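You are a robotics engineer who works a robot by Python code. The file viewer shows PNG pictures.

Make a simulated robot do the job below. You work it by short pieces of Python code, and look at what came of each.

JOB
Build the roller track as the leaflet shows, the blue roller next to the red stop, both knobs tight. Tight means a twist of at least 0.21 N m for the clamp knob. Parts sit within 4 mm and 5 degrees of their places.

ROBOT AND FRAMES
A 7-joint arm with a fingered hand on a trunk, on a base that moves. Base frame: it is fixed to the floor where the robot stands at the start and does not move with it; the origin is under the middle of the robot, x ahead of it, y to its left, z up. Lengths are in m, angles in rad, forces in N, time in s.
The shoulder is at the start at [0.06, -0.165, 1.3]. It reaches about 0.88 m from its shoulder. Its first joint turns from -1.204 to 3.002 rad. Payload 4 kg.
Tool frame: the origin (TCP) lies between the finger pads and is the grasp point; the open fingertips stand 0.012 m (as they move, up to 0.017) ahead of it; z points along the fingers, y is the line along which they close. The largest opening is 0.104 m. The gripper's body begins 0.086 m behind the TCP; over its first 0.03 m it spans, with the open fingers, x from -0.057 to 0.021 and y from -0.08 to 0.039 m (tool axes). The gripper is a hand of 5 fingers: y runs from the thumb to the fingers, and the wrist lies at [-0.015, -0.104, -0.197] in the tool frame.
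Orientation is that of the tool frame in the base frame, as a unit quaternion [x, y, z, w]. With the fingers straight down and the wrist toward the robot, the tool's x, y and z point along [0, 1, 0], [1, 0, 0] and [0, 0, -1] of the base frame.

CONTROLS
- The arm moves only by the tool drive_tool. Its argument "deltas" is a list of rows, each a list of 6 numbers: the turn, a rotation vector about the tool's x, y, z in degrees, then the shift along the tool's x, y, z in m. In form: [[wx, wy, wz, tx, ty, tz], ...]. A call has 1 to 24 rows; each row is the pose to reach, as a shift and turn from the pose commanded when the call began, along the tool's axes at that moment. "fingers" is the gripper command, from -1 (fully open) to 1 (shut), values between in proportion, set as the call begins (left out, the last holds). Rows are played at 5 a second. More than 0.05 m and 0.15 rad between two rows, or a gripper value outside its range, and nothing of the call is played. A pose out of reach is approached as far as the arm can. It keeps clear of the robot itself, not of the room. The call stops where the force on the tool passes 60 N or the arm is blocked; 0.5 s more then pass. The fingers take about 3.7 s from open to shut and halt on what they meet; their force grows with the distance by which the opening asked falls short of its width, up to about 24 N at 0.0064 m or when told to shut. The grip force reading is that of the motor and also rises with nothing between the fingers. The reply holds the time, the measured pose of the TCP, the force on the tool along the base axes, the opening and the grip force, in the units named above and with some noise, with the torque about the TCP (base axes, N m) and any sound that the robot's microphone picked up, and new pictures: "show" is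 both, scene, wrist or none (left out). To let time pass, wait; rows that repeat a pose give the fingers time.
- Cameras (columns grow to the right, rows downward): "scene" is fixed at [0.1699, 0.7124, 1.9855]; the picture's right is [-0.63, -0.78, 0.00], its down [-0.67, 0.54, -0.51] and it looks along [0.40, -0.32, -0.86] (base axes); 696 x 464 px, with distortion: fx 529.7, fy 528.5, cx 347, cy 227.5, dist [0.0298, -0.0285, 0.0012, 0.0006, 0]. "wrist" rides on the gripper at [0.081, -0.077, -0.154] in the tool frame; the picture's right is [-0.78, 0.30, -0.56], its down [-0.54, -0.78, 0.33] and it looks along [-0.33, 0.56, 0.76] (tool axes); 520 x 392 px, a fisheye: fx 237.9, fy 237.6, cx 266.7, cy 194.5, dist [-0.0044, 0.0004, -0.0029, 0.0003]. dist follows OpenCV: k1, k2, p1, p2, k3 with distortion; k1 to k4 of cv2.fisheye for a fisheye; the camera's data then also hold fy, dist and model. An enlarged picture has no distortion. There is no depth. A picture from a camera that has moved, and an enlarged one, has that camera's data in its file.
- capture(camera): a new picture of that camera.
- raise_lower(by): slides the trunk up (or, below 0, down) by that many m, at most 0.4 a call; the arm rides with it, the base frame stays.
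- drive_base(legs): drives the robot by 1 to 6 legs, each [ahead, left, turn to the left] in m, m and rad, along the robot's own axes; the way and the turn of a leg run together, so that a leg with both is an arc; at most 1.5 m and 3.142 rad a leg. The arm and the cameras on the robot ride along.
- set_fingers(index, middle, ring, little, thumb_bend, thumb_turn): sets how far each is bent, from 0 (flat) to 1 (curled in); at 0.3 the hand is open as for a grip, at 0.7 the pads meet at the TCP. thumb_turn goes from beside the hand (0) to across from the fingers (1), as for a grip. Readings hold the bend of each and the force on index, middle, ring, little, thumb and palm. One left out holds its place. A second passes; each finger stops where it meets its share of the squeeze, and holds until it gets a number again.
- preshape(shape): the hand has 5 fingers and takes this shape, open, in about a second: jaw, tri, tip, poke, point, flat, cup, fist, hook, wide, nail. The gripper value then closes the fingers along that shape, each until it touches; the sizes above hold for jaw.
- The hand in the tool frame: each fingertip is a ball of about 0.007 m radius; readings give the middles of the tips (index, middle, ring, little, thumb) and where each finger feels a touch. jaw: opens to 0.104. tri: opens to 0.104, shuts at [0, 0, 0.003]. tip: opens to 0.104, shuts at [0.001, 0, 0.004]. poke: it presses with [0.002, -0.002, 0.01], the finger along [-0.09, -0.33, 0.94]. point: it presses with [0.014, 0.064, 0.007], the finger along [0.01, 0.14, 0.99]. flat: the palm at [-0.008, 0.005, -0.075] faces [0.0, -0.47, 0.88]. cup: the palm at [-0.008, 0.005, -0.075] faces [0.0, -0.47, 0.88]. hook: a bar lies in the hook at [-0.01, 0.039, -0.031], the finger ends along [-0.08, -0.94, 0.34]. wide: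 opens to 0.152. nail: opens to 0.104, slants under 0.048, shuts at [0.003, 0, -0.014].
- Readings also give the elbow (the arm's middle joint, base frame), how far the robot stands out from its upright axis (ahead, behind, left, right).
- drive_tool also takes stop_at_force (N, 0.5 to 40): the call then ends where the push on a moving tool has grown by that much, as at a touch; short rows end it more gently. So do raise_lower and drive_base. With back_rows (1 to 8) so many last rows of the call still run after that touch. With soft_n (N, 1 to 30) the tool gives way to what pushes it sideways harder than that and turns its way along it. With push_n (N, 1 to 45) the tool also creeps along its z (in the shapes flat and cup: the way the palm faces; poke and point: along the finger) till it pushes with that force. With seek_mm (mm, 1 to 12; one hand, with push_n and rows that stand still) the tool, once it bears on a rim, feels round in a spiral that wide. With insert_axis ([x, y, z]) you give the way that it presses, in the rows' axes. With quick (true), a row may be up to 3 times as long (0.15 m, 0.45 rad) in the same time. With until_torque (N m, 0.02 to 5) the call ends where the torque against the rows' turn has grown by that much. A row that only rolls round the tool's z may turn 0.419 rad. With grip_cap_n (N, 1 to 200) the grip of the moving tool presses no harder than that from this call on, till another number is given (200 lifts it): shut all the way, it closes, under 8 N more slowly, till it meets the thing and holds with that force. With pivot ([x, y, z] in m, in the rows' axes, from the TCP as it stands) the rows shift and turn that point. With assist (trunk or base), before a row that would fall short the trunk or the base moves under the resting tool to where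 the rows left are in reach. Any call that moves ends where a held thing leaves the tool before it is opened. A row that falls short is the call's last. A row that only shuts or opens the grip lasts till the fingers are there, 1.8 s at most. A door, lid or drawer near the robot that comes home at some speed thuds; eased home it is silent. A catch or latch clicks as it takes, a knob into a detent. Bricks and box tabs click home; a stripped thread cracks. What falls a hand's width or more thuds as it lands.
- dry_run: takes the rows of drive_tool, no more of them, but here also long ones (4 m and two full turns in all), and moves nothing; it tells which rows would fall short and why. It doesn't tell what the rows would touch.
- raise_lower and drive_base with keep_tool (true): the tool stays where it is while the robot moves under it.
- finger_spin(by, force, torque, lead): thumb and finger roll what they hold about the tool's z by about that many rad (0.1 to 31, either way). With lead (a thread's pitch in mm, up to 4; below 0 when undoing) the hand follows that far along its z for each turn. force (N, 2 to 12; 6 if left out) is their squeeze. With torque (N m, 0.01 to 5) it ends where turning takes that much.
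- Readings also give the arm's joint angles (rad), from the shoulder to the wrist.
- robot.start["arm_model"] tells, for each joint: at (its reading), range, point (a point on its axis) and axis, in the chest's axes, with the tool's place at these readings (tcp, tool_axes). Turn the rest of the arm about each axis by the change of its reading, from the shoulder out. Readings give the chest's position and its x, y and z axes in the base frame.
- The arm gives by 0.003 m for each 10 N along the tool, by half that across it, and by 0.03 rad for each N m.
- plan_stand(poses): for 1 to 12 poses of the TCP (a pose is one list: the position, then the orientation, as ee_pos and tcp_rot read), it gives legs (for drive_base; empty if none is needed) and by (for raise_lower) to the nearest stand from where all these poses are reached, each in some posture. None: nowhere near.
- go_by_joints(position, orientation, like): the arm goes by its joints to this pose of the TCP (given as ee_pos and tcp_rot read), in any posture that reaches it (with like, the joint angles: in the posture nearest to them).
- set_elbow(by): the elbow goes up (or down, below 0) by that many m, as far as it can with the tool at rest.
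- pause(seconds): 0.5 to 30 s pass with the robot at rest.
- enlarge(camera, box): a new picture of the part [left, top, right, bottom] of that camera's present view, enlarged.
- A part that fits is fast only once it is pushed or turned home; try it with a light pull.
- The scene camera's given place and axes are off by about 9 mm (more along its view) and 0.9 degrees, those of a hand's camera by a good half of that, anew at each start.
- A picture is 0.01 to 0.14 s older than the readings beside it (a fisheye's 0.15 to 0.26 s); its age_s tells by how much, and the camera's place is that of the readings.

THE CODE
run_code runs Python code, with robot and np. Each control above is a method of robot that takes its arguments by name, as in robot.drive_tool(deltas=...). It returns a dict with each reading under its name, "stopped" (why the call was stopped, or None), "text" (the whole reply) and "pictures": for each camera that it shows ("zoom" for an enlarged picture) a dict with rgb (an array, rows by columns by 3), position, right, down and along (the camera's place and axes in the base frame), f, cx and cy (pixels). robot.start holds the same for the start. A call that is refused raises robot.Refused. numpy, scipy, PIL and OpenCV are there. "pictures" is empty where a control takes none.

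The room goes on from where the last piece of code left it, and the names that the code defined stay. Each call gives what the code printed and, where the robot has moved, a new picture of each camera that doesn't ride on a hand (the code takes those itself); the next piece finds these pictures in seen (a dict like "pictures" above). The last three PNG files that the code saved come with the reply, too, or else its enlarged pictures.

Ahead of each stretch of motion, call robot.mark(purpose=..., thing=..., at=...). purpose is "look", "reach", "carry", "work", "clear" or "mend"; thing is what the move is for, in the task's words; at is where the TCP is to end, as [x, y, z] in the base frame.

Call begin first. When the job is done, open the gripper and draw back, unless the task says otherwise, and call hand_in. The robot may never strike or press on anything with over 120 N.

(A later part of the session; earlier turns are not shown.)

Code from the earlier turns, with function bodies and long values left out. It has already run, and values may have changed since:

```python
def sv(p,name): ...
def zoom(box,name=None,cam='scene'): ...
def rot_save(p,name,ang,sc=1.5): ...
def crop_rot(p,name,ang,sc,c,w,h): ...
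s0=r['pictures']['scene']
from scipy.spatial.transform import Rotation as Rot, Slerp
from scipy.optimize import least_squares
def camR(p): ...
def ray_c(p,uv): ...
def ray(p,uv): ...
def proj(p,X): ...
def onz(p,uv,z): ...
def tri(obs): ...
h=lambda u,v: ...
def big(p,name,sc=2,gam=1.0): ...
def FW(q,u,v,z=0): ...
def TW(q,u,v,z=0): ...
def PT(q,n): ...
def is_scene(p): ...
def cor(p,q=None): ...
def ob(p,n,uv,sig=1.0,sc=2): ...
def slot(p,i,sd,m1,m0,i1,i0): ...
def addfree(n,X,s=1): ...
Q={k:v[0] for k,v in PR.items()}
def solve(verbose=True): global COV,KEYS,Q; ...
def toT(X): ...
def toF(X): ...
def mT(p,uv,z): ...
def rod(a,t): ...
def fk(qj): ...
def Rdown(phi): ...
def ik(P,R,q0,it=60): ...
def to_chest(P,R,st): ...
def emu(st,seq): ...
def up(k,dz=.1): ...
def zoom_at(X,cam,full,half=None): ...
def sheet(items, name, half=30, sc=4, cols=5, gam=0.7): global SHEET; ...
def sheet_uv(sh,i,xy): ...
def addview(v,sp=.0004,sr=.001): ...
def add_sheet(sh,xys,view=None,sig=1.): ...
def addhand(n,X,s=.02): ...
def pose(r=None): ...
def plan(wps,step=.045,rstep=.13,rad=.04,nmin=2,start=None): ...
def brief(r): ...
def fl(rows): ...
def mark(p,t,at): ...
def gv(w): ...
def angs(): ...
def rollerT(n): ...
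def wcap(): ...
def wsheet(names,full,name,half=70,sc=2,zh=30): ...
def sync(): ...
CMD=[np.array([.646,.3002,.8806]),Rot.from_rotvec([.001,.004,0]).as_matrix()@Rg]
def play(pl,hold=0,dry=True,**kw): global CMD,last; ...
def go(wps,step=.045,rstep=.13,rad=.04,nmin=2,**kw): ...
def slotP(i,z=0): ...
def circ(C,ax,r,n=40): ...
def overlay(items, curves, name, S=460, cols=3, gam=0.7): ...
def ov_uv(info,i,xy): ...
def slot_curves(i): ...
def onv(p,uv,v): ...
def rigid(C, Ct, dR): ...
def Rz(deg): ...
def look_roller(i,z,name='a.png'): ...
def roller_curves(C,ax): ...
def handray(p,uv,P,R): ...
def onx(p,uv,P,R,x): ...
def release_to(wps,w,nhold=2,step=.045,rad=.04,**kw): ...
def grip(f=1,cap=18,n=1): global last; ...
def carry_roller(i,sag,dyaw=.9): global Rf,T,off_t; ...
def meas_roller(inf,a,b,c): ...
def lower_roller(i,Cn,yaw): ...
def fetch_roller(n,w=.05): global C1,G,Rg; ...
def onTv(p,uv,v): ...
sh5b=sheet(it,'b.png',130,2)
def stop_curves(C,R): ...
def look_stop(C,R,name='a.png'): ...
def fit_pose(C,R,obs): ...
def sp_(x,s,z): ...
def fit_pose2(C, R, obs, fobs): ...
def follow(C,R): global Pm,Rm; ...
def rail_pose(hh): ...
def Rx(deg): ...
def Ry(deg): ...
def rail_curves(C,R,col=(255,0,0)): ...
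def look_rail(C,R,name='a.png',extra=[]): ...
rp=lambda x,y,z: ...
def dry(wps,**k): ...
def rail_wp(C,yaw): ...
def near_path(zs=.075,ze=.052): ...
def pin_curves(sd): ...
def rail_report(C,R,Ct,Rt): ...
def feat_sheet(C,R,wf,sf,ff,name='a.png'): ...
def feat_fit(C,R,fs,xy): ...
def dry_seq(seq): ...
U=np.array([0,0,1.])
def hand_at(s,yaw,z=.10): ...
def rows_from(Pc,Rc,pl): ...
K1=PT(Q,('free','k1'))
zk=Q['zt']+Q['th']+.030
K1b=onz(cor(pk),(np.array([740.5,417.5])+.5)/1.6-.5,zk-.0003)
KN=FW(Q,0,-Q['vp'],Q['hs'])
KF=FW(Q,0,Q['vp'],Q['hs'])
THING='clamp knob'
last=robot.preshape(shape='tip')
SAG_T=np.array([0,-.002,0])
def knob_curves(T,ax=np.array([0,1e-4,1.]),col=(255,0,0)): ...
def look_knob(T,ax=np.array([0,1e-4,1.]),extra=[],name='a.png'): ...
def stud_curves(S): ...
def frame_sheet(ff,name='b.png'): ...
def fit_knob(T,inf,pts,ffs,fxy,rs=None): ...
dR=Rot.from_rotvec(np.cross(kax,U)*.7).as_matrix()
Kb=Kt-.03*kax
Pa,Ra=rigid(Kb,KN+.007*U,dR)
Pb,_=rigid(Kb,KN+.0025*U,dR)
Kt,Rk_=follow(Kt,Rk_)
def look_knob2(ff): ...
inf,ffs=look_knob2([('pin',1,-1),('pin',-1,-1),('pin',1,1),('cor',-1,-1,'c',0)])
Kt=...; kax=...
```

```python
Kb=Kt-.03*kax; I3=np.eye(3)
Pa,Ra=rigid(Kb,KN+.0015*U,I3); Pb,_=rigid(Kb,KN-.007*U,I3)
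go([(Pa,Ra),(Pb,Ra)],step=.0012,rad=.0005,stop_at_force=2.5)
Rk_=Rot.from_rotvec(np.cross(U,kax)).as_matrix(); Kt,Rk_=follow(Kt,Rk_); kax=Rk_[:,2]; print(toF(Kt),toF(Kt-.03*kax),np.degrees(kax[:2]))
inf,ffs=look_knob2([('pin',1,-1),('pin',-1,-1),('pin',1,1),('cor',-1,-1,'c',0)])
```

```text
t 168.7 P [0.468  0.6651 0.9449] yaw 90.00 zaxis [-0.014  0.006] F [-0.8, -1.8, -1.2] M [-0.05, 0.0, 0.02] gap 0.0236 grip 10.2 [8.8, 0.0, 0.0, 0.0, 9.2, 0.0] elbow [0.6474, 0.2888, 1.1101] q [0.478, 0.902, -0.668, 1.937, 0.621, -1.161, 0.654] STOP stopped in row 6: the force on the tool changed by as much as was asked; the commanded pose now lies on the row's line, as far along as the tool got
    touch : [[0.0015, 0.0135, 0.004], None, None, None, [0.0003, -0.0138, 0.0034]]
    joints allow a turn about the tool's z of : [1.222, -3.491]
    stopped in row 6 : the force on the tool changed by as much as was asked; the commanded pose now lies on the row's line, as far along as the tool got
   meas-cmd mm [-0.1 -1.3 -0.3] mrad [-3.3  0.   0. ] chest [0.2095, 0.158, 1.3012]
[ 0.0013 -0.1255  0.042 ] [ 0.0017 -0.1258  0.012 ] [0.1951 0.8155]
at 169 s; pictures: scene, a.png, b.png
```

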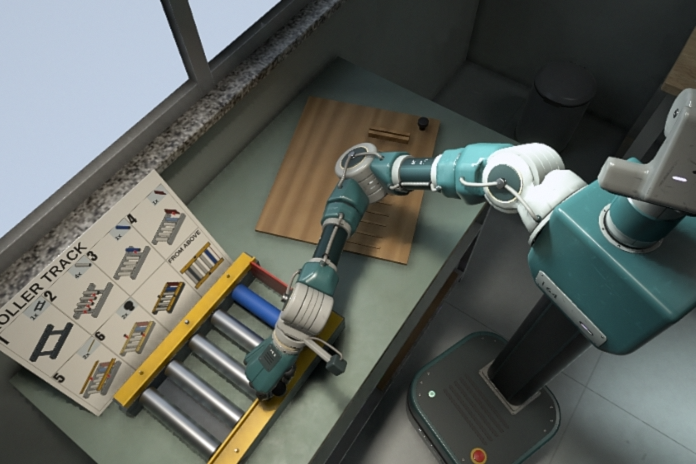

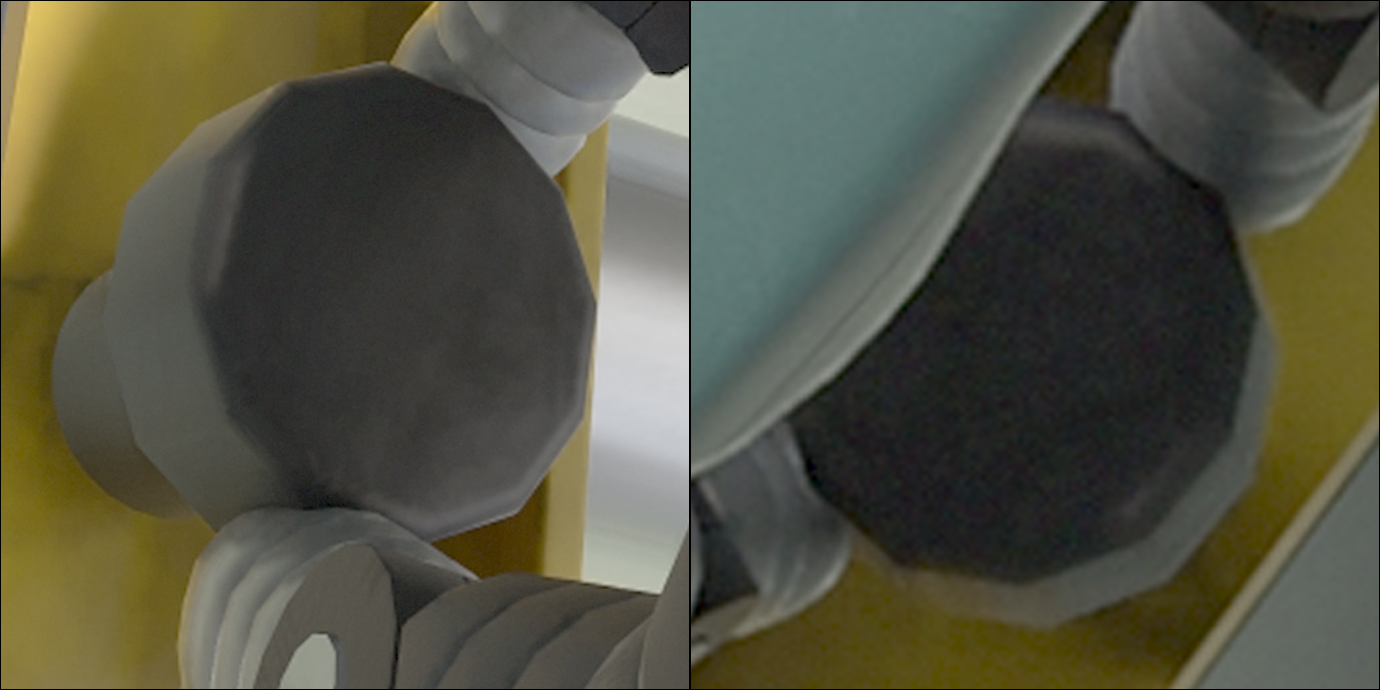

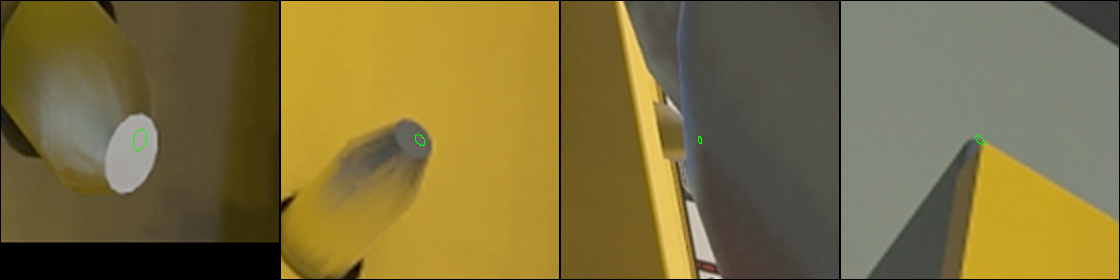

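```python
Kt,kax=fit_knob(Kt,inf,{(0,'top'):[(383,61),(485,103),(561,190),(597,302),(585,415),(522,509)],(0,'low'):[(198,124),(129,200),(104,315),(138,445)],(0,'stem'):[(78,298),(52,375),(64,440),(115,497),(170,518)],
 (1,'top'):[(1118,110),(1217,188)],(1,'low'):[(1281,350),(1256,480),(1168,585),(1040,629)]},ffs,{0:(131,153),1:(413,139),3:(972,141)})
print(last['text'])
```

```text
res [-0.5 -0.6  0.4  0.6 -0.2  0.2  0.7 -0.2 -0.4  0.  -0.5  0.1  1.  -0.7 -0.1 -0.6 -0.1 -0.   0.3  0.6 -0.5  0.3  0.1 -0.   0.7  0.5 -0.4  0.4  0.4  0.2  0.6
 -0.1  0.1 -0.2 -0.2 -0.5 -0.2 -0.5] sd [0.2 0.1 0.5 9.2 8.9]
top [-0.0002 -0.1265  0.0398] bottom [ 0.0001 -0.127   0.0098] tilt deg [0.7288 0.7558]
time: 168.7
ee_pos: [0.468, 0.6651, 0.9449]
tcp_rot: [0.0, 1.0, 0.003, -0.007]
force: [-0.8, -1.8, -1.2]
moment: [-0.05, 0.0, 0.02]
finger_gap: 0.0236
gripper_force: 10.2
shape: tip
bend: [0.61, 1.0, 1.0, 1.0, 0.61, 1.0]
finger forces: [8.8, 0.0, 0.0, 0.0, 9.2, 0.0]
fingertips: [[-0.0004, 0.0196, 0.0037], [-0.008, -0.0026, -0.0597], [-0.0245, -0.0042, -0.0666], [-0.0378, -0.0061, -0.0705], [-0.0001, -0.0191, 0.0027]]
touch: [[0.0015, 0.0135, 0.004], -, -, -, [0.0003, -0.0138, 0.0034]]
joint angles: [0.478, 0.902, -0.668, 1.937, 0.621, -1.161, 0.654]
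elbow: [0.6474, 0.2888, 1.1101]
joints allow a turn about the tool's z of: [1.222, -3.491]
trunk travel left (down, up): [-0.795, 0.115]
robot x, y, heading: [0.2033, 0.1573, 1.463]
stands out: [0.579, 0.24, 0.24, 0.508]
chest position: [0.2095, 0.158, 1.3012]
chest axes: [[0.1054, 0.9944, -0.002], [-0.9944, 0.1054, 0.0028], [0.003, 0.0017, 1.0]]
stopped in row 6: the force on the tool changed by as much as was asked; the commanded pose now lies on the row's line, as far along as the tool got
at 169 s; pictures: none, as the robot has not moved
```

```python
mark('work',THING,KN+(.0035-Q['hs']+.027)*U)
play([tuple(CMD)]*3,push_n=3)
print(last['text'][-300:])
Rk_=Rot.from_rotvec(np.cross(U,kax)).as_matrix(); Kt,Rk_=follow(Kt,Rk_); kax=Rk_[:,2]; print(toF(Kt))
def look_knob3(S,zb,name='a.png'):
    T=S+(zb-Q['hs']+.03)*U; w=wcap(); X=T-.012*U; pa=zoom_at(X,'wrist',w,40); pb=zoom_at(X,'scene',s0); a=np.array([0,1e-4,1.])
    return overlay([(pa,X,230),(pb,X,80)],[(circ(T-d*a,a,r),(255,0,0)) for d,r in [(0.0008,.015),(.03,.009)]],name,520,2,.5)
inf=look_knob3(KN,.0098)
```

```text
t 169.5 P [0.4678 0.666  0.9445] yaw 90.00 zaxis [-0.014  0.008] F [-1.2, 0.4, 3.6] M [-0.01, 0.0, 0.05] gap 0.0243 grip 10.5 [9.9, 0.1, 0.1, 0.0, 10.5, 0.0] elbow [0.6474, 0.2888, 1.1101] q [0.475, 0.902, -0.668, 1.934, 0.618, -1.155, 0.653] STOP None
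    mean force : [-0.48, -0.99, 1.13]
    touch : [[0.0006, 0.0141, 0.0045], None, None, None, [0.0014, -0.0142, 0.0035]]
    joints allow a turn about the tool's z of : [1.222, -3.491]
   meas-cmd mm [-0.1 -1.3 -0.3] mrad [-3.3  0.   0. ] chest [0.2097, 0.1568, 1.3003]
 about the tool's z of: [1.222, -3.491]
trunk travel left (down, up): [-0.795, 0.115]
robot x, y, heading: [0.2033, 0.1573, 1.463]
stands out: [0.578, 0.24, 0.24, 0.508]
chest position: [0.2097, 0.1568, 1.3003]
chest axes: [[0.1055, 0.9944, -0.0014], [-0.9944, 0.1055, 0.0026], [0.0028, 0.0011, 1.0]]
[-0.0011 -0.1265  0.0394]
at 170 s; pictures: scene, a.png
```

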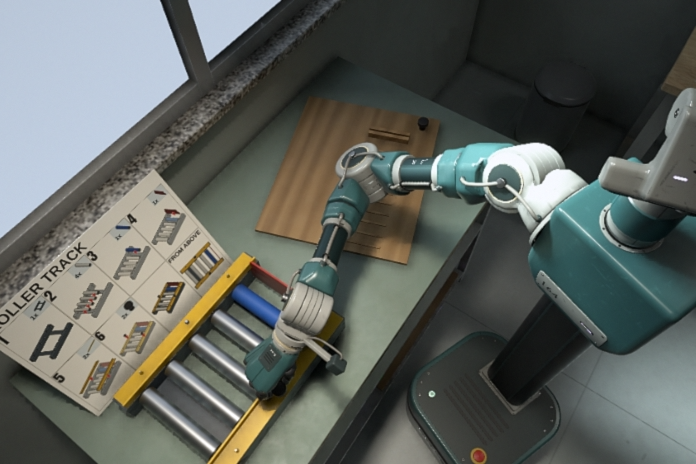

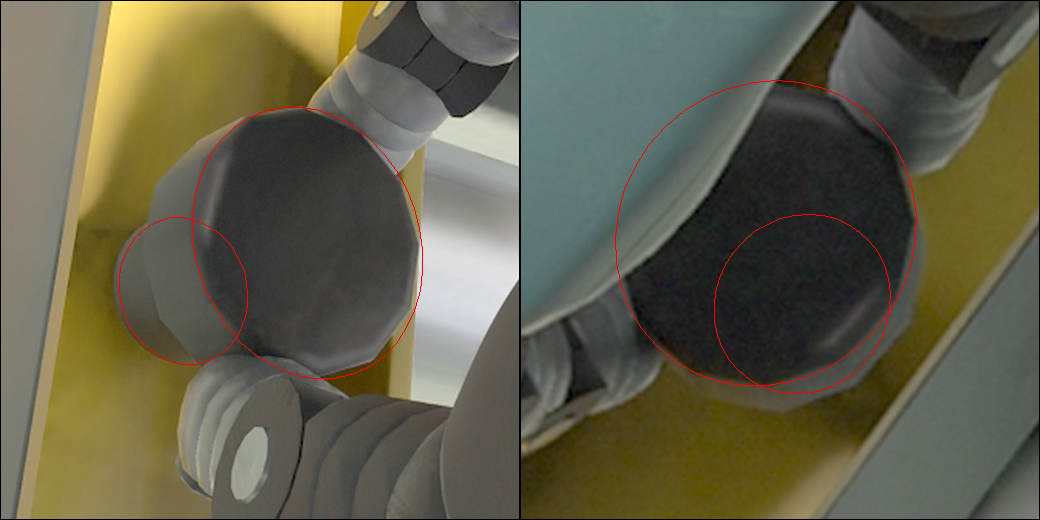

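```python
last=robot.finger_spin(by=6.28,force=6,torque=.12,lead=1.25); print(last['text'])
inf=look_knob3(KN,.0085)
```

```text
time: 190.0
ee_pos: [0.4684, 0.6646, 0.9395]
tcp_rot: [0.0, 1.0, 0.003, -0.007]
force: [-0.6, 1.1, -0.2]
moment: [0.01, -0.01, -0.03]
finger_gap: 0.0296
gripper_force: 0.0
shape: tip
bend: [0.58, 0.96, 0.97, 0.99, 0.63, 1.0]
finger forces: [0.0, 0.1, 0.0, 0.0, 0.0, 0.0]
fingertips: [[0.0088, 0.0221, 0.0038], [-0.008, -0.0033, -0.051], [-0.0243, -0.0058, -0.0589], [-0.0373, -0.0074, -0.0659], [-0.0085, -0.0209, 0.0027]]
joint angles: [0.471, 0.901, -0.67, 1.932, 0.613, -1.152, 0.654]
elbow: [0.6456, 0.2845, 1.111]
trunk travel left (down, up): [-0.795, 0.115]
robot x, y, heading: [0.2034, 0.1573, 1.463]
stands out: [0.583, 0.24, 0.24, 0.508]
chest position: [0.2099, 0.1579, 1.2993]
chest axes: [[0.1058, 0.9944, -0.002], [-0.9944, 0.1058, 0.003], [0.0032, 0.0016, 1.0]]
fingers rolled: 6.283
strokes: 10
at 190 s; pictures: scene, a.png
```

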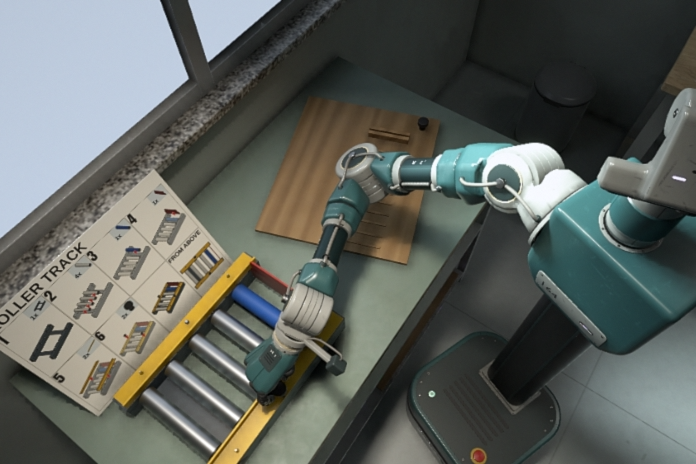

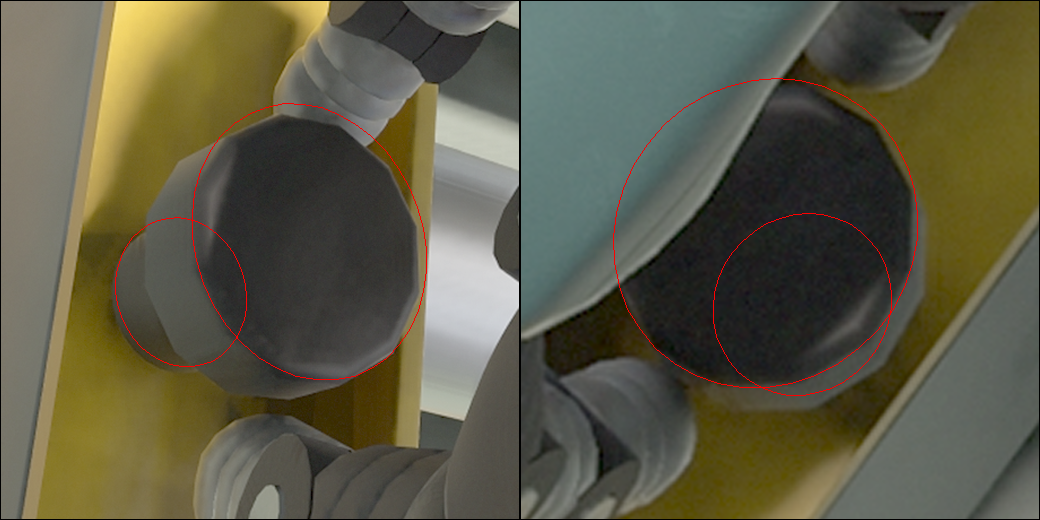

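```python
Kt=FW(Q,0,-Q['vp'],.038); kax=np.array([0,1e-4,1.]); Pm,Rm=pose()
inf,ffs=look_knob2([('pin',1,-1),('pin',-1,-1),('cor',-1,-1,'c',0)])
```

```text
at 190 s; pictures: a.png, b.png
```

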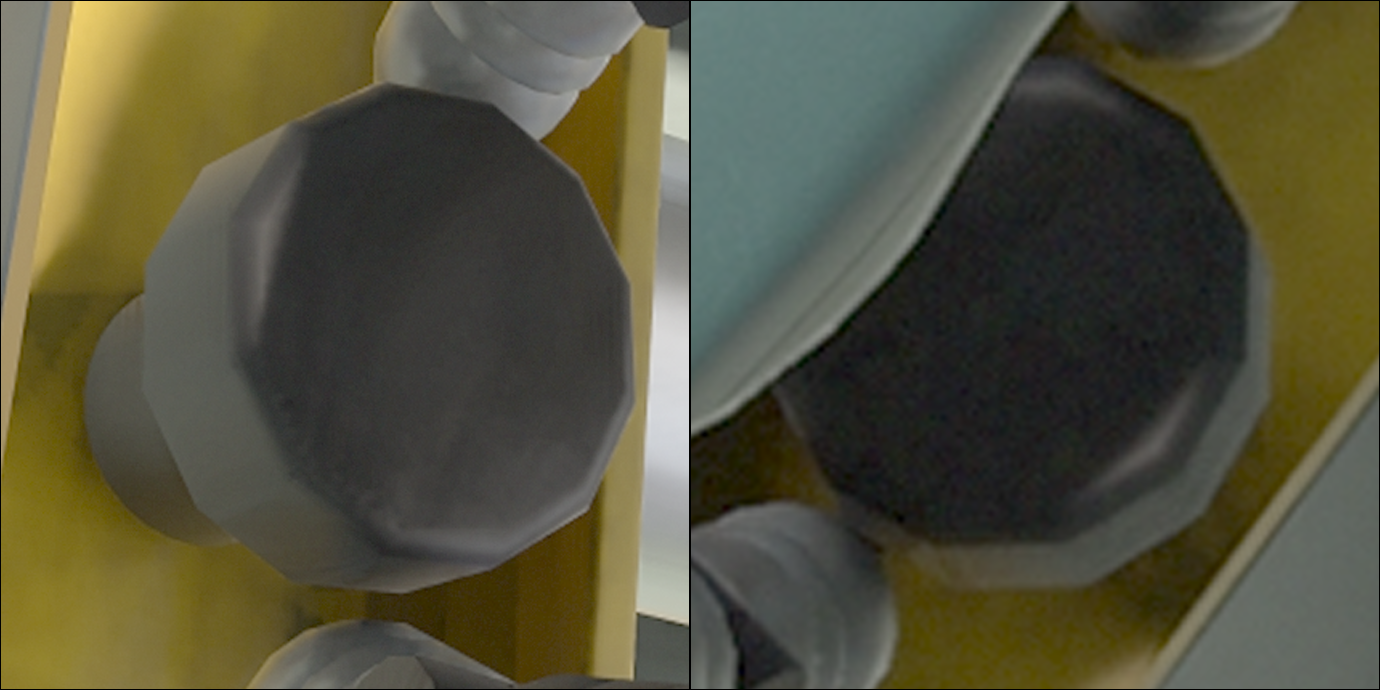

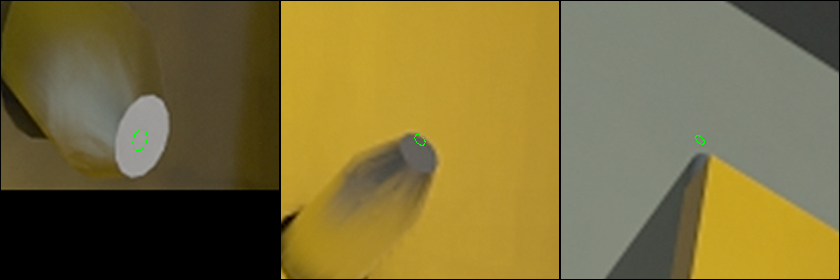

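```python
Kt,kax=fit_knob(Kt,inf,{(0,'top'):[(385,83),(490,103),(578,176),(630,287),(634,404),(589,509),(500,567)],(0,'low'):[(204,168),(146,264),(144,390),(195,508),(290,580),(403,594)],(0,'stem'):[(110,320),(85,400),(98,470),(145,524),(200,546)],
 (1,'top'):[(1075,57),(1188,113)],(1,'low'):[(1271,262),(1270,395),(1207,513),(1090,586),(958,586)]},ffs,{0:(142,136),1:(418,153),2:(702,151)})
print(Rm.T@(Kt-Pm))
```

```text
res [-0.7 -0.3  0.8  0.4 -0.5 -0.1  0.5  0.3  0.2 -0.6  0.5 -0.8  0.8  0.  -0.4  1.  -0.1 -0.1 -1.   0.2 -0.  -0.5  0.6  0.6 -0.7  0.3  0.4  0.9  0.1 -0.4  0.2
  0.4  0.2 -0.8  0.3  0.9 -0.4 -0.2 -0.2 -0.4  0.4 -0.5] sd [0.2 0.1 0.4 9.5 8.9]
top [-0.     -0.1264  0.0377] bottom [ 0.0001 -0.1268  0.0077] tilt deg [0.6269 0.3443]
[ 0.0061  0.0005 -0.0071]
at 190 s; pictures: none, as the robot has not moved
```

```python
def resync():
    global CMD
    Pm,Rm=pose(); CMD=[Pm-np.array([0,-.0015,0]),CMD[1]]
resync()
go([(CMD[0]+CMD[1]@[.0035,0,-.001],CMD[1])],step=.003,nmin=1)
last=robot.finger_spin(by=18,force=6,torque=.3,lead=1.5); print(last['text']); resync()
inf=look_knob3(KN,.004)
```

```text
t 190.9 P [0.4639 0.6666 0.9403] yaw 90.00 zaxis [-0.014  0.006] F [-0.2, 0.5, -0.2] M [-0.02, 0.03, 0.0] gap 0.0313 grip 0.0 [0.0, 0.1, 0.0, 0.1, 0.1, 0.0] elbow [0.6454, 0.2846, 1.1075] q [0.476, 0.892, -0.674, 1.934, 0.607, -1.161, 0.66] STOP None
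    joints allow a turn about the tool's z of : [1.222, -3.491]
   meas-cmd mm [-1.   0.5 -0.2] mrad [-5.3  0.   0. ] chest [0.2098, 0.158, 1.2993]
time: 252.7
ee_pos: [0.4637, 0.6609, 0.9408]
tcp_rot: [0.902, -0.432, -0.011, 0.001]
force: [0.6, -0.5, -0.2]
mean force: [0.27, -0.59, -0.66]
moment: [0.04, -0.05, -0.05]
finger_gap: 0.0259
gripper_force: 9.1
shape: tip
bend: [0.63, 1.0, 1.0, 1.0, 0.55, 1.0]
finger forces: [8.0, 0.1, 0.1, 0.0, 8.1, 0.0]
fingertips: [[0.0002, 0.0157, 0.0039], [-0.0087, -0.0015, -0.059], [-0.0251, -0.0037, -0.0662], [-0.0368, -0.0052, -0.0714], [0.0005, -0.0302, 0.0029]]
touch: [[-0.0009, 0.011, 0.0038], -, -, -, [-0.004, -0.0322, 0.0103]]
joint angles: [0.958, 0.627, -0.901, 1.117, 1.625, -1.843, -1.95]
elbow: [0.5857, 0.4143, 1.1429]
trunk travel left (down, up): [-0.795, 0.115]
robot x, y, heading: [0.2034, 0.1573, 1.463]
stands out: [0.67, 0.24, 0.24, 0.432]
chest position: [0.2098, 0.1588, 1.2998]
chest axes: [[0.1055, 0.9944, -0.0029], [-0.9944, 0.1055, 0.0028], [0.0031, 0.0026, 1.0]]
fingers rolled: 13.84
strokes: 19
stopped: the grip shut on nothing
at 255 s; pictures: scene, a.png
```

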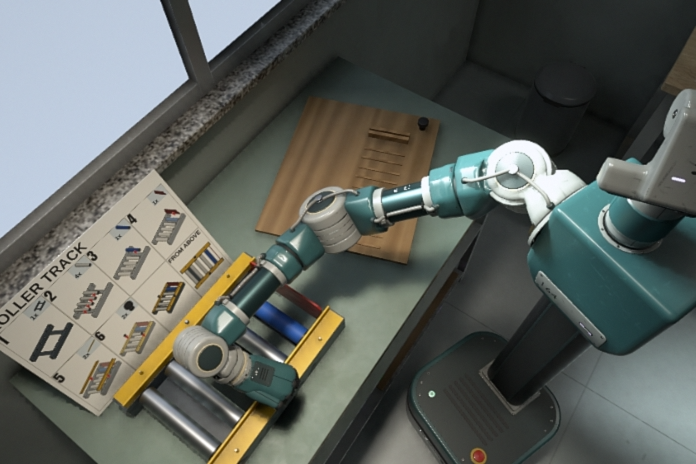

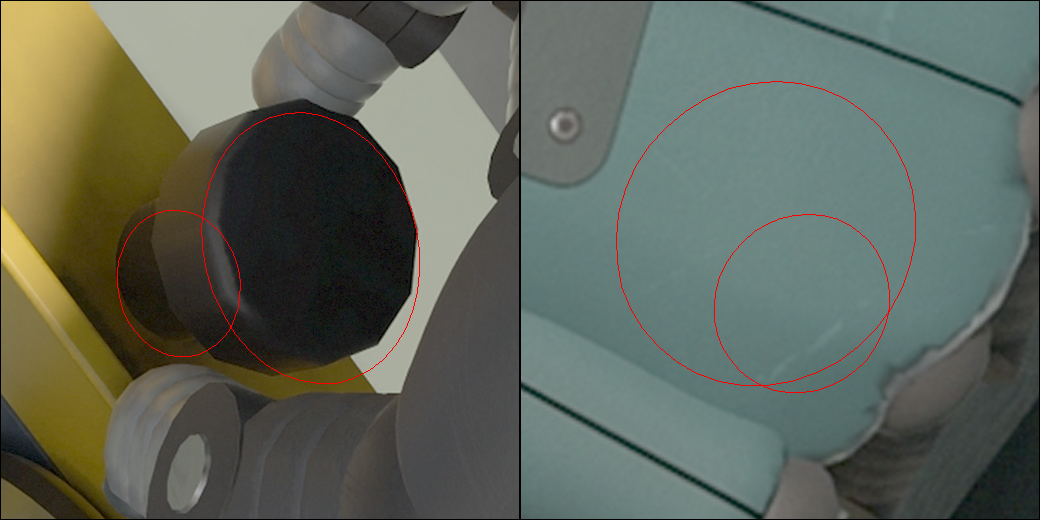

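```python
Pm,Rm=pose(); CMD=[Pm-np.array([0.001,-.0015,0]),Rm]
Gk=FW(Q,0,-Q['vp'],.031)
mark('mend',THING,Gk)
SAG_F=np.array([0,-.0015,0])
release_to([(CMD[0]+.012*U,CMD[1]),(Gk-SAG_F+.013*U,Rdown(135))],.042,rad=.004)
Kt=FW(Q,0,-Q['vp'],.034); kax=np.array([0,1e-4,1.]); Pm,Rm=pose(); print(Rm.T@(Kt-Pm),last['fingertips'])
inf,ffs=look_knob2([('pin',1,-1),('pin',-1,-1),('cor',-1,-1,'c',0)])
```

```text
t 260.6 P [0.4628 0.6648 0.9528] yaw 134.92 zaxis [-0.003  0.001] F [-0.2, 1.3, 0.5] M [0.0, 0.01, 0.01] gap 0.0418 grip 0.0 [0.0, 0.0, 0.0, 0.0, 0.0, 0.0] elbow [0.6601, 0.3013, 1.1334] q [0.593, 0.939, -0.684, 1.724, 1.318, -1.059, -0.429] STOP None
    joints allow a turn about the tool's z of : [1.92, -2.793]
   meas-cmd mm [ 0.6 -1.7 -0.1] mrad [ 1.1  2.6 -1.4] chest [0.2098, 0.1587, 1.3009]
[0.0002 0.0005 0.0099] [[-0.0004, 0.0274, 0.004], [-0.009, -0.0042, -0.0479], [-0.0248, -0.0072, -0.0545], [-0.0359, -0.0075, -0.0628], [0.0003, -0.0292, 0.0032]]
at 261 s; pictures: scene, a.png, b.png
```

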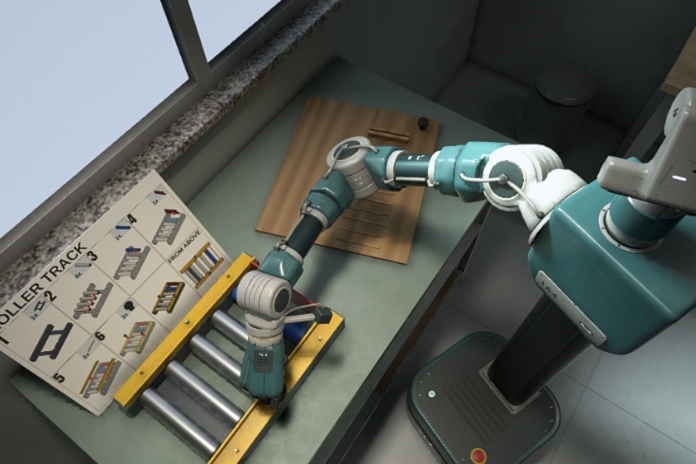

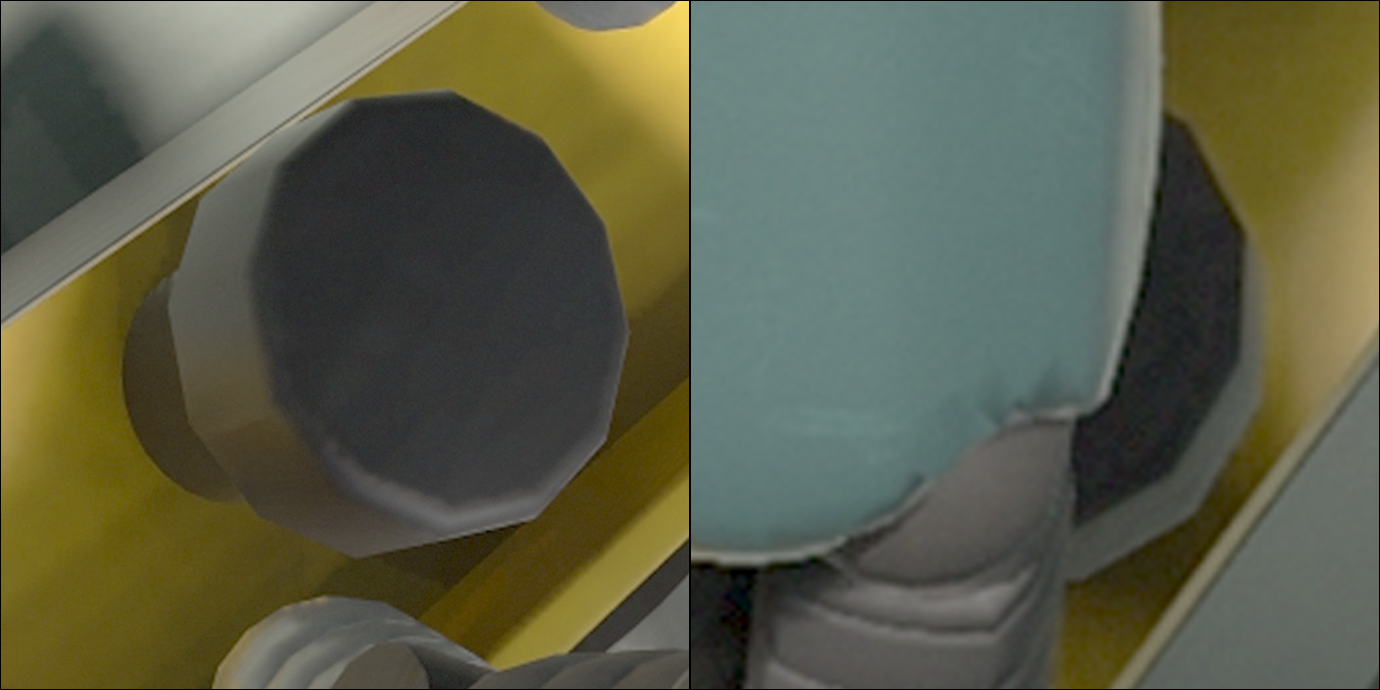

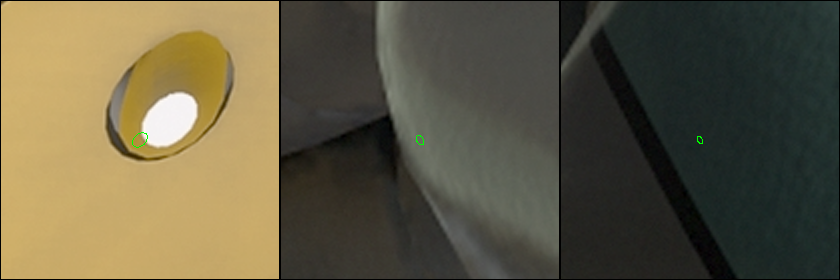

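```python
Kt,kax=fit_knob(Kt,inf,{(0,'top'):[(448,90),(539,132),(604,222),(630,334),(607,444),(536,519)],(0,'low'):[(199,199),(167,303),(189,421),(254,514),(358,559)],(0,'stem'):[(145,302),(122,370),(135,435),(180,485),(228,502)],
 (1,'top'):[(1183,120)],(1,'low'):[(1268,270),(1263,402),(1196,518)]},ffs,{0:(169,119)})
print(Rm.T@(Kt-Pm))
def scene_pins(ff,name='a.png'):
    its=[(zoom_at(PT(Q,n),'scene',s0),PT(Q,n),30) for n in ff]
    return overlay(its,[(circ(PT(Q,n),np.array([0,1e-3,1.]),.0018),(0,255,0)) for n in ff],name,280,5,.7)
sp_inf=scene_pins([('pin',1,-1),('pin',-1,-1),('pin',1,1),('pin',-1,1),('stud',1)])
```

```text
res [-1.2  0.4 -0.2  0.2  0.5 -0.2  0.8  0.4 -0.8 -0.1 -0.1 -0.7  0.3  0.9 -0.3 -0.5 -0.   0.3 -0.5  0.2 -0.2  0.   0.1  0.6  0.3 -1.4  0.2 -0.5 -0.1 -0.2 -0.2
 -0.6 -0.2] sd [ 0.3  0.2  1.   6.1 11.3]
top [-0.0003 -0.1263  0.0335] bottom [ 0.0003 -0.1266  0.0035] tilt deg [0.2361 1.0939]
[-0.0001  0.0006  0.0104]
at 261 s; pictures: a.png
```

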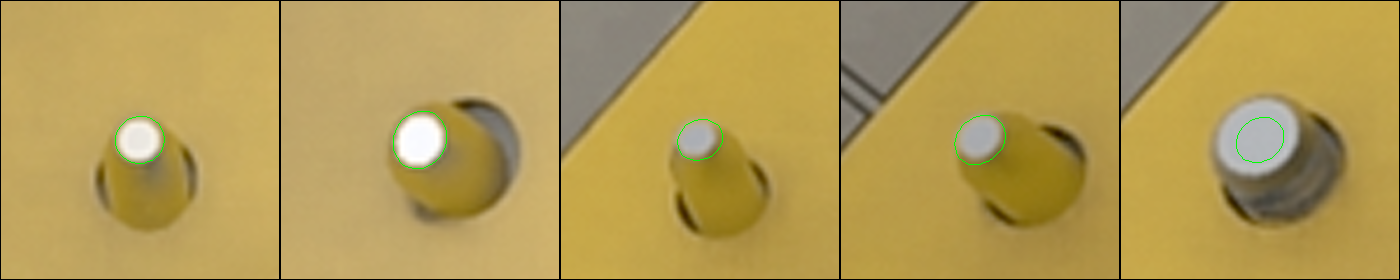

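```python
mark('work',THING,Gk)
go([(CMD[0]-.013*U+[-.0003,.0008,0],CMD[1])],step=.006)
grip(1,22,2)
def turn(deg,per=2.5,tq=.3):
    n=int(round(deg/per)); pl=[(CMD[0],Rz(-per*(i+1))@CMD[1]) for i in range(n)]
    return play(pl,until_torque=tq)
assert last['finger forces'][0]>12 and abs(last['touch'][4][1])<.02
turn(55); print(last['fingertips'])
inf=look_knob3(KN,.0037)
```

```text
t 261.8 P [0.4609 0.6638 0.9415] yaw 135.03 zaxis [-0.003  0.001] F [1.2, 0.0, 0.8] M [0.0, 0.02, 0.01] gap 0.0418 grip 0.1 [0.0, 0.0, 0.0, 0.0, 0.0, 0.0] elbow [0.6526, 0.2997, 1.1302] q [0.578, 0.927, -0.689, 1.707, 1.309, -1.04, -0.447] STOP None
    joints allow a turn about the tool's z of : [1.92, -2.793]
   meas-cmd mm [-1.  -3.5  1.6] mrad [1.1 2.6 0.5] chest [0.2098, 0.1588, 1.3009]
t 263.6 P [0.4636 0.6656 0.9401] yaw 134.56 zaxis [ 0.003 -0.001] F [2.6, 1.8, 0.6] M [0.03, 0.04, -0.17] gap 0.0231 grip 21.3 [19.6, 0.0, 0.1, 0.0, 20.0, 0.1] elbow [0.6533, 0.3005, 1.1308] q [0.579, 0.927, -0.691, 1.709, 1.299, -1.04, -0.433] STOP None
    mean force : [0.21, 0.38, -0.09]
    touch : [[0.0044, 0.0139, 0.0042], None, None, None, [0.0014, -0.0145, 0.0029]]
    joints allow a turn about the tool's z of : [1.92, -2.793]
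[[0.0041, 0.0188, 0.0043], [-0.0085, -0.0032, -0.0553], [-0.0243, -0.0076, -0.0623], [-0.0364, -0.0072, -0.0678], [0.0004, -0.0198, 0.0032]]
t 267.6 P [0.4618 0.667  0.9405] yaw 112.26 zaxis [0.002 0.002] F [-1.1, 0.2, 0.7] M [0.02, 0.04, 0.27] gap 0.0209 grip 21.9 [23.6, 0.1, 0.1, 0.0, 19.8, 0.0] elbow [0.6527, 0.283, 1.1192] q [0.496, 0.929, -0.658, 1.848, 0.932, -1.021, 0.138] STOP stopped in row 10: the torque grew by the amount asked; the commanded pose is now the measured one
    touch : [[0.0009, 0.0144, 0.0038], None, None, None, [-0.0006, -0.015, 0.0027]]
    joints allow a turn about the tool's z of : [1.571, -3.142]
    stopped in row 10 : the torque grew by the amount asked; the commanded pose is now the measured one
   meas-cmd mm [ 1.7 -1.7  0.2] mrad [-1.1 -2.6 -7.7] chest [0.2096, 0.1587, 1.3003]
[[0.0023, 0.0184, 0.0032], [-0.0092, -0.0024, -0.0594], [-0.0253, -0.005, -0.0645], [-0.0367, -0.0051, -0.0708], [-0.0013, -0.0186, 0.003]]
at 268 s; pictures: scene, a.png
```

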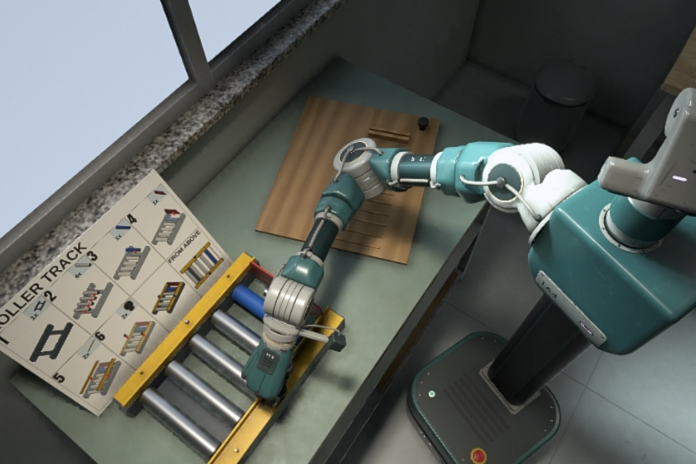

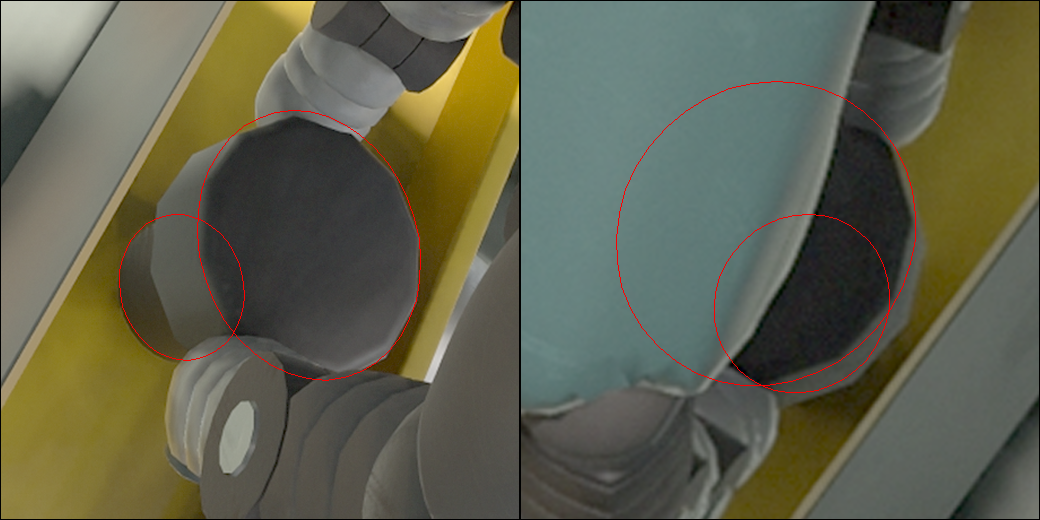

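```python
pre=zoom_at(KN+.02*U,'scene',s0)
play([(CMD[0],Rz(-a)@CMD[1]) for a in (1.5,3,4.5)]); print(last['fingertips'])
r=robot.pause(seconds=.5); print(r['moment'],r['force'],r.get('mean force'),[l for l in r['text'].split('\n') if 'sound' in l or 'heard' in l])
post=zoom_at(KN+.02*U,'scene',s0)
overlay([(pre,KN+.02*U,65),(post,KN+.02*U,65)],[],'a.png',450,2,.5);
```

```text
t 268.7 P [0.4618 0.667  0.9404] yaw 107.61 zaxis [0.001 0.008] F [-0.9, 0.5, 1.0] M [0.01, -0.01, 0.34] gap 0.0208 grip 21.9 [24.1, 0.0, 0.0, 0.0, 20.2, 0.0] elbow [0.6499, 0.2846, 1.1154] q [0.476, 0.92, -0.648, 1.874, 0.846, -1.04, 0.251] STOP None
    touch : [[0.0008, 0.0137, 0.0043], None, None, None, [0.0007, -0.0138, 0.0029]]
    joints allow a turn about the tool's z of : [2.269, -3.142]
   meas-cmd mm [ 1.7 -1.7  0.1] mrad [  4.7  -1.5 -10.4] chest [0.2095, 0.1585, 1.3004]
[[0.0023, 0.0184, 0.0032], [-0.0092, -0.0024, -0.0594], [-0.0253, -0.005, -0.0645], [-0.0367, -0.0051, -0.0708], [0.0015, -0.0185, 0.0026]]
[-0.05, 0.01, 0.36] [-0.5, -0.3, 1.1] [-1.07, 0.01, 1.18] []
at 269 s; pictures: scene, a.png
```

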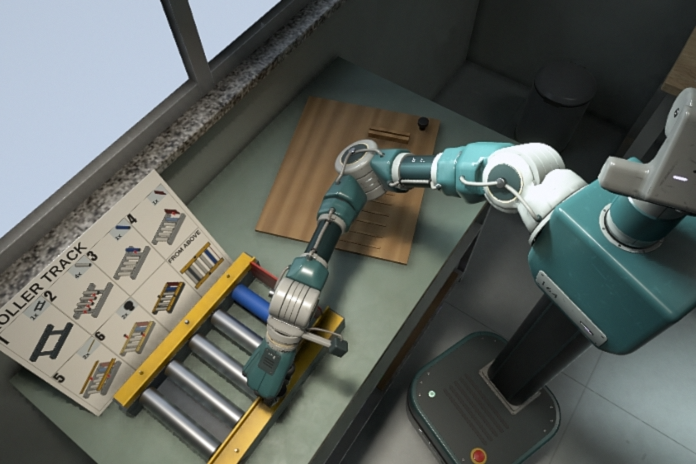

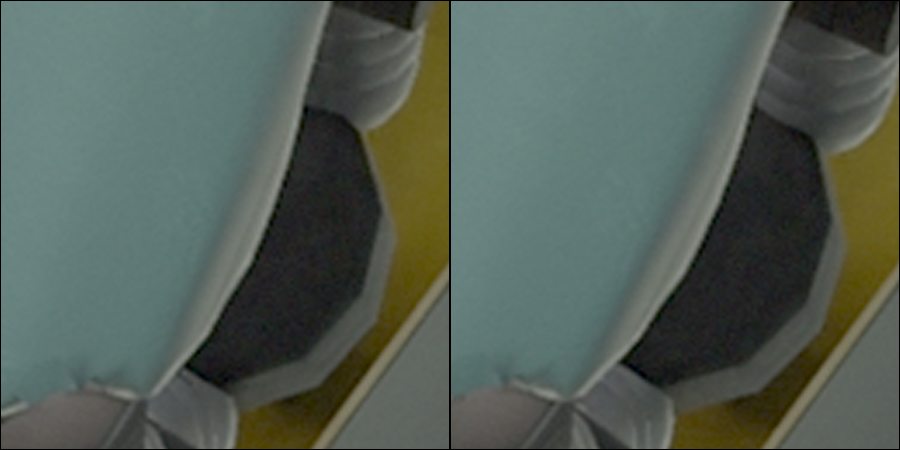

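```python
az=[]
for a in [(308,113),(378,142),(418,201),(419,274),(378,346),(305,397),(94,317),(97,238),(147,165),(224,120)]:
    X=onz(cor(sh5b[0][0][0]),sheet_uv(sh5b,0,a),zk-.001)-K1; az.append(np.degrees(np.arctan2(X[1],X[0]))%30)
print(np.round(az,1)); a0=np.degrees(np.angle(np.exp(1j*np.radians(az)*12).mean()))/12+15; yk=a0+30*round((80-a0)/30); print(yk)
Rk=Rdown(yk); K1m=(K1+K1b)/2
W=[(CMD[0]+.07*U,CMD[1]),(K1m-SAG_T+.105*U,Rk),(K1m-SAG_T+.022*U,Rk)]
print(dry_seq(W+[(K1m,Rk),(K1m+.11*U,Rk),(KF+.09*U,Rdown(120)),(KF+.02*U,Rdown(120)),(KF+.02*U,Rdown(70))]))
mark('reach',THING,K1m-.003*U)
release_to(W,.042)
w=wcap(); pa=zoom_at(K1m,'wrist',w,50); pb=zoom_at(K1m,'scene',s0)
inf=overlay([(pa,K1m,240),(pb,K1m,120)],knob_curves(K1m),'a.png',500,2,.5)
```

```text
[20.9 22.6 24.  25.4 25.7 25.6 21.7 21.  19.8 19.9]
67.6258393351574
every row is in reach
t 276.1 P [ 0.791  -0.0635  0.9276] yaw 66.57 zaxis [ 0.006 -0.001] F [-0.5, 0.0, -0.6] M [-0.01, -0.05, 0.01] gap 0.0401 grip 0.0 [0.0, 0.0, 0.0, 0.0, 0.1, 0.0] elbow [0.5641, -0.0759, 1.3698] q [1.237, 2.484, -2.548, 1.292, 0.281, 0.859, 0.925] STOP None
    joints allow a turn about the tool's z of : [0.698, -4.538]
t 276.8 P [ 0.7884 -0.0622  0.9159] yaw 66.57 zaxis [0.002 0.002] F [0.0, 0.3, 0.0] M [0.0, 0.02, 0.01] gap 0.0401 grip 0.0 [0.0, 0.1, 0.0, 0.0, 0.1, 0.0] elbow [0.5629, -0.0813, 1.3566] q [1.285, 2.491, -2.553, 1.274, 0.237, 0.85, 0.944] STOP None
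    joints allow a turn about the tool's z of : [0.698, -4.538]
   meas-cmd mm [-10.8  -9.5   1.3] mrad [  1.6  -2.4 -18.4] chest [0.2095, 0.1519, 1.3003]
at 277 s; pictures: scene, a.png
```

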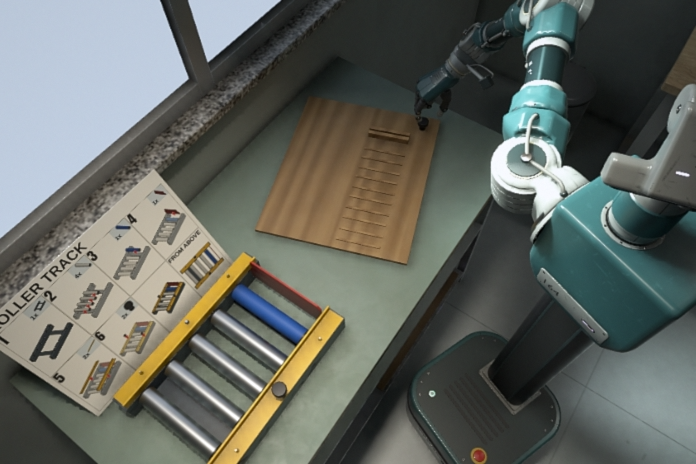

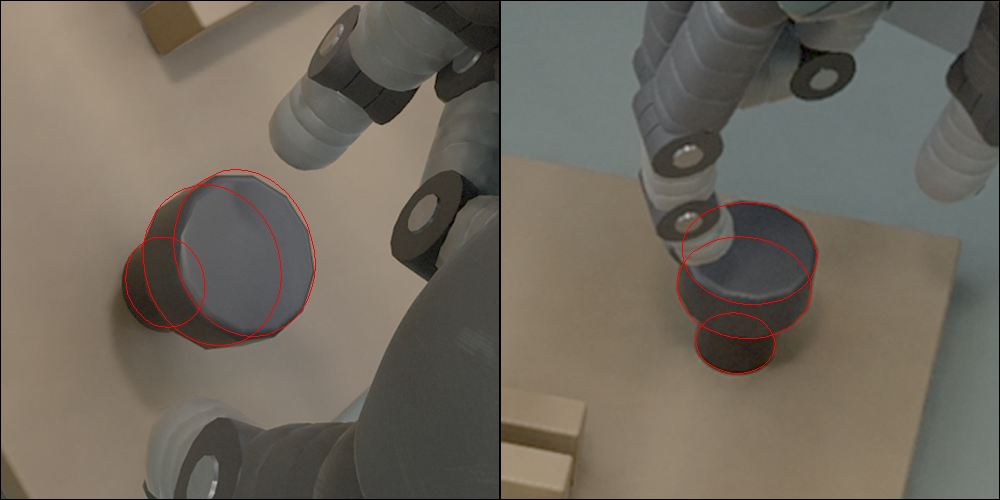

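```python
print(last['fingertips'])
Pm,Rm=pose(); CMD=[Pm-SAG_T,Rm]
G=K1m-.002*U-Rk@[.0003,-.0003,0]
go([(G-SAG_T+.017*U,Rk),(G-SAG_T,Rk)],step=.01,rad=.006)
print(Rk.T@(pose()[0]-G),last['fingertips'])
inf=look_knob(K1m)
```

```text
[[0.0008, 0.0279, 0.0058], [-0.0088, -0.0042, -0.0466], [-0.0244, -0.007, -0.0559], [-0.0369, -0.008, -0.0618], [0.0014, -0.0291, 0.0035]]
t 278.3 P [ 0.8    -0.0536  0.8897] yaw 67.51 zaxis [0.001 0.004] F [-0.1, 0.5, 0.0] M [0.02, -0.01, 0.0] gap 0.0401 grip 0.1 [0.1, 0.1, 0.0, 0.0, 0.0, 0.1] elbow [0.5642, -0.0848, 1.3273] q [1.412, 2.477, -2.56, 1.19, 0.124, 0.843, 1.004] STOP None
    joints allow a turn about the tool's z of : [0.698, -4.712]
   meas-cmd mm [ 0.5 -1.1 -0.9] mrad [ 3.9 -0.8 -1.9] chest [0.2111, 0.1519, 1.3026]
[-0.0001  0.001   0.0009] [[0.0008, 0.0279, 0.0058], [-0.0088, -0.0042, -0.0466], [-0.0244, -0.007, -0.0559], [-0.0369, -0.008, -0.0618], [0.0014, -0.0291, 0.0035]]
at 278 s; pictures: scene, a.png
```

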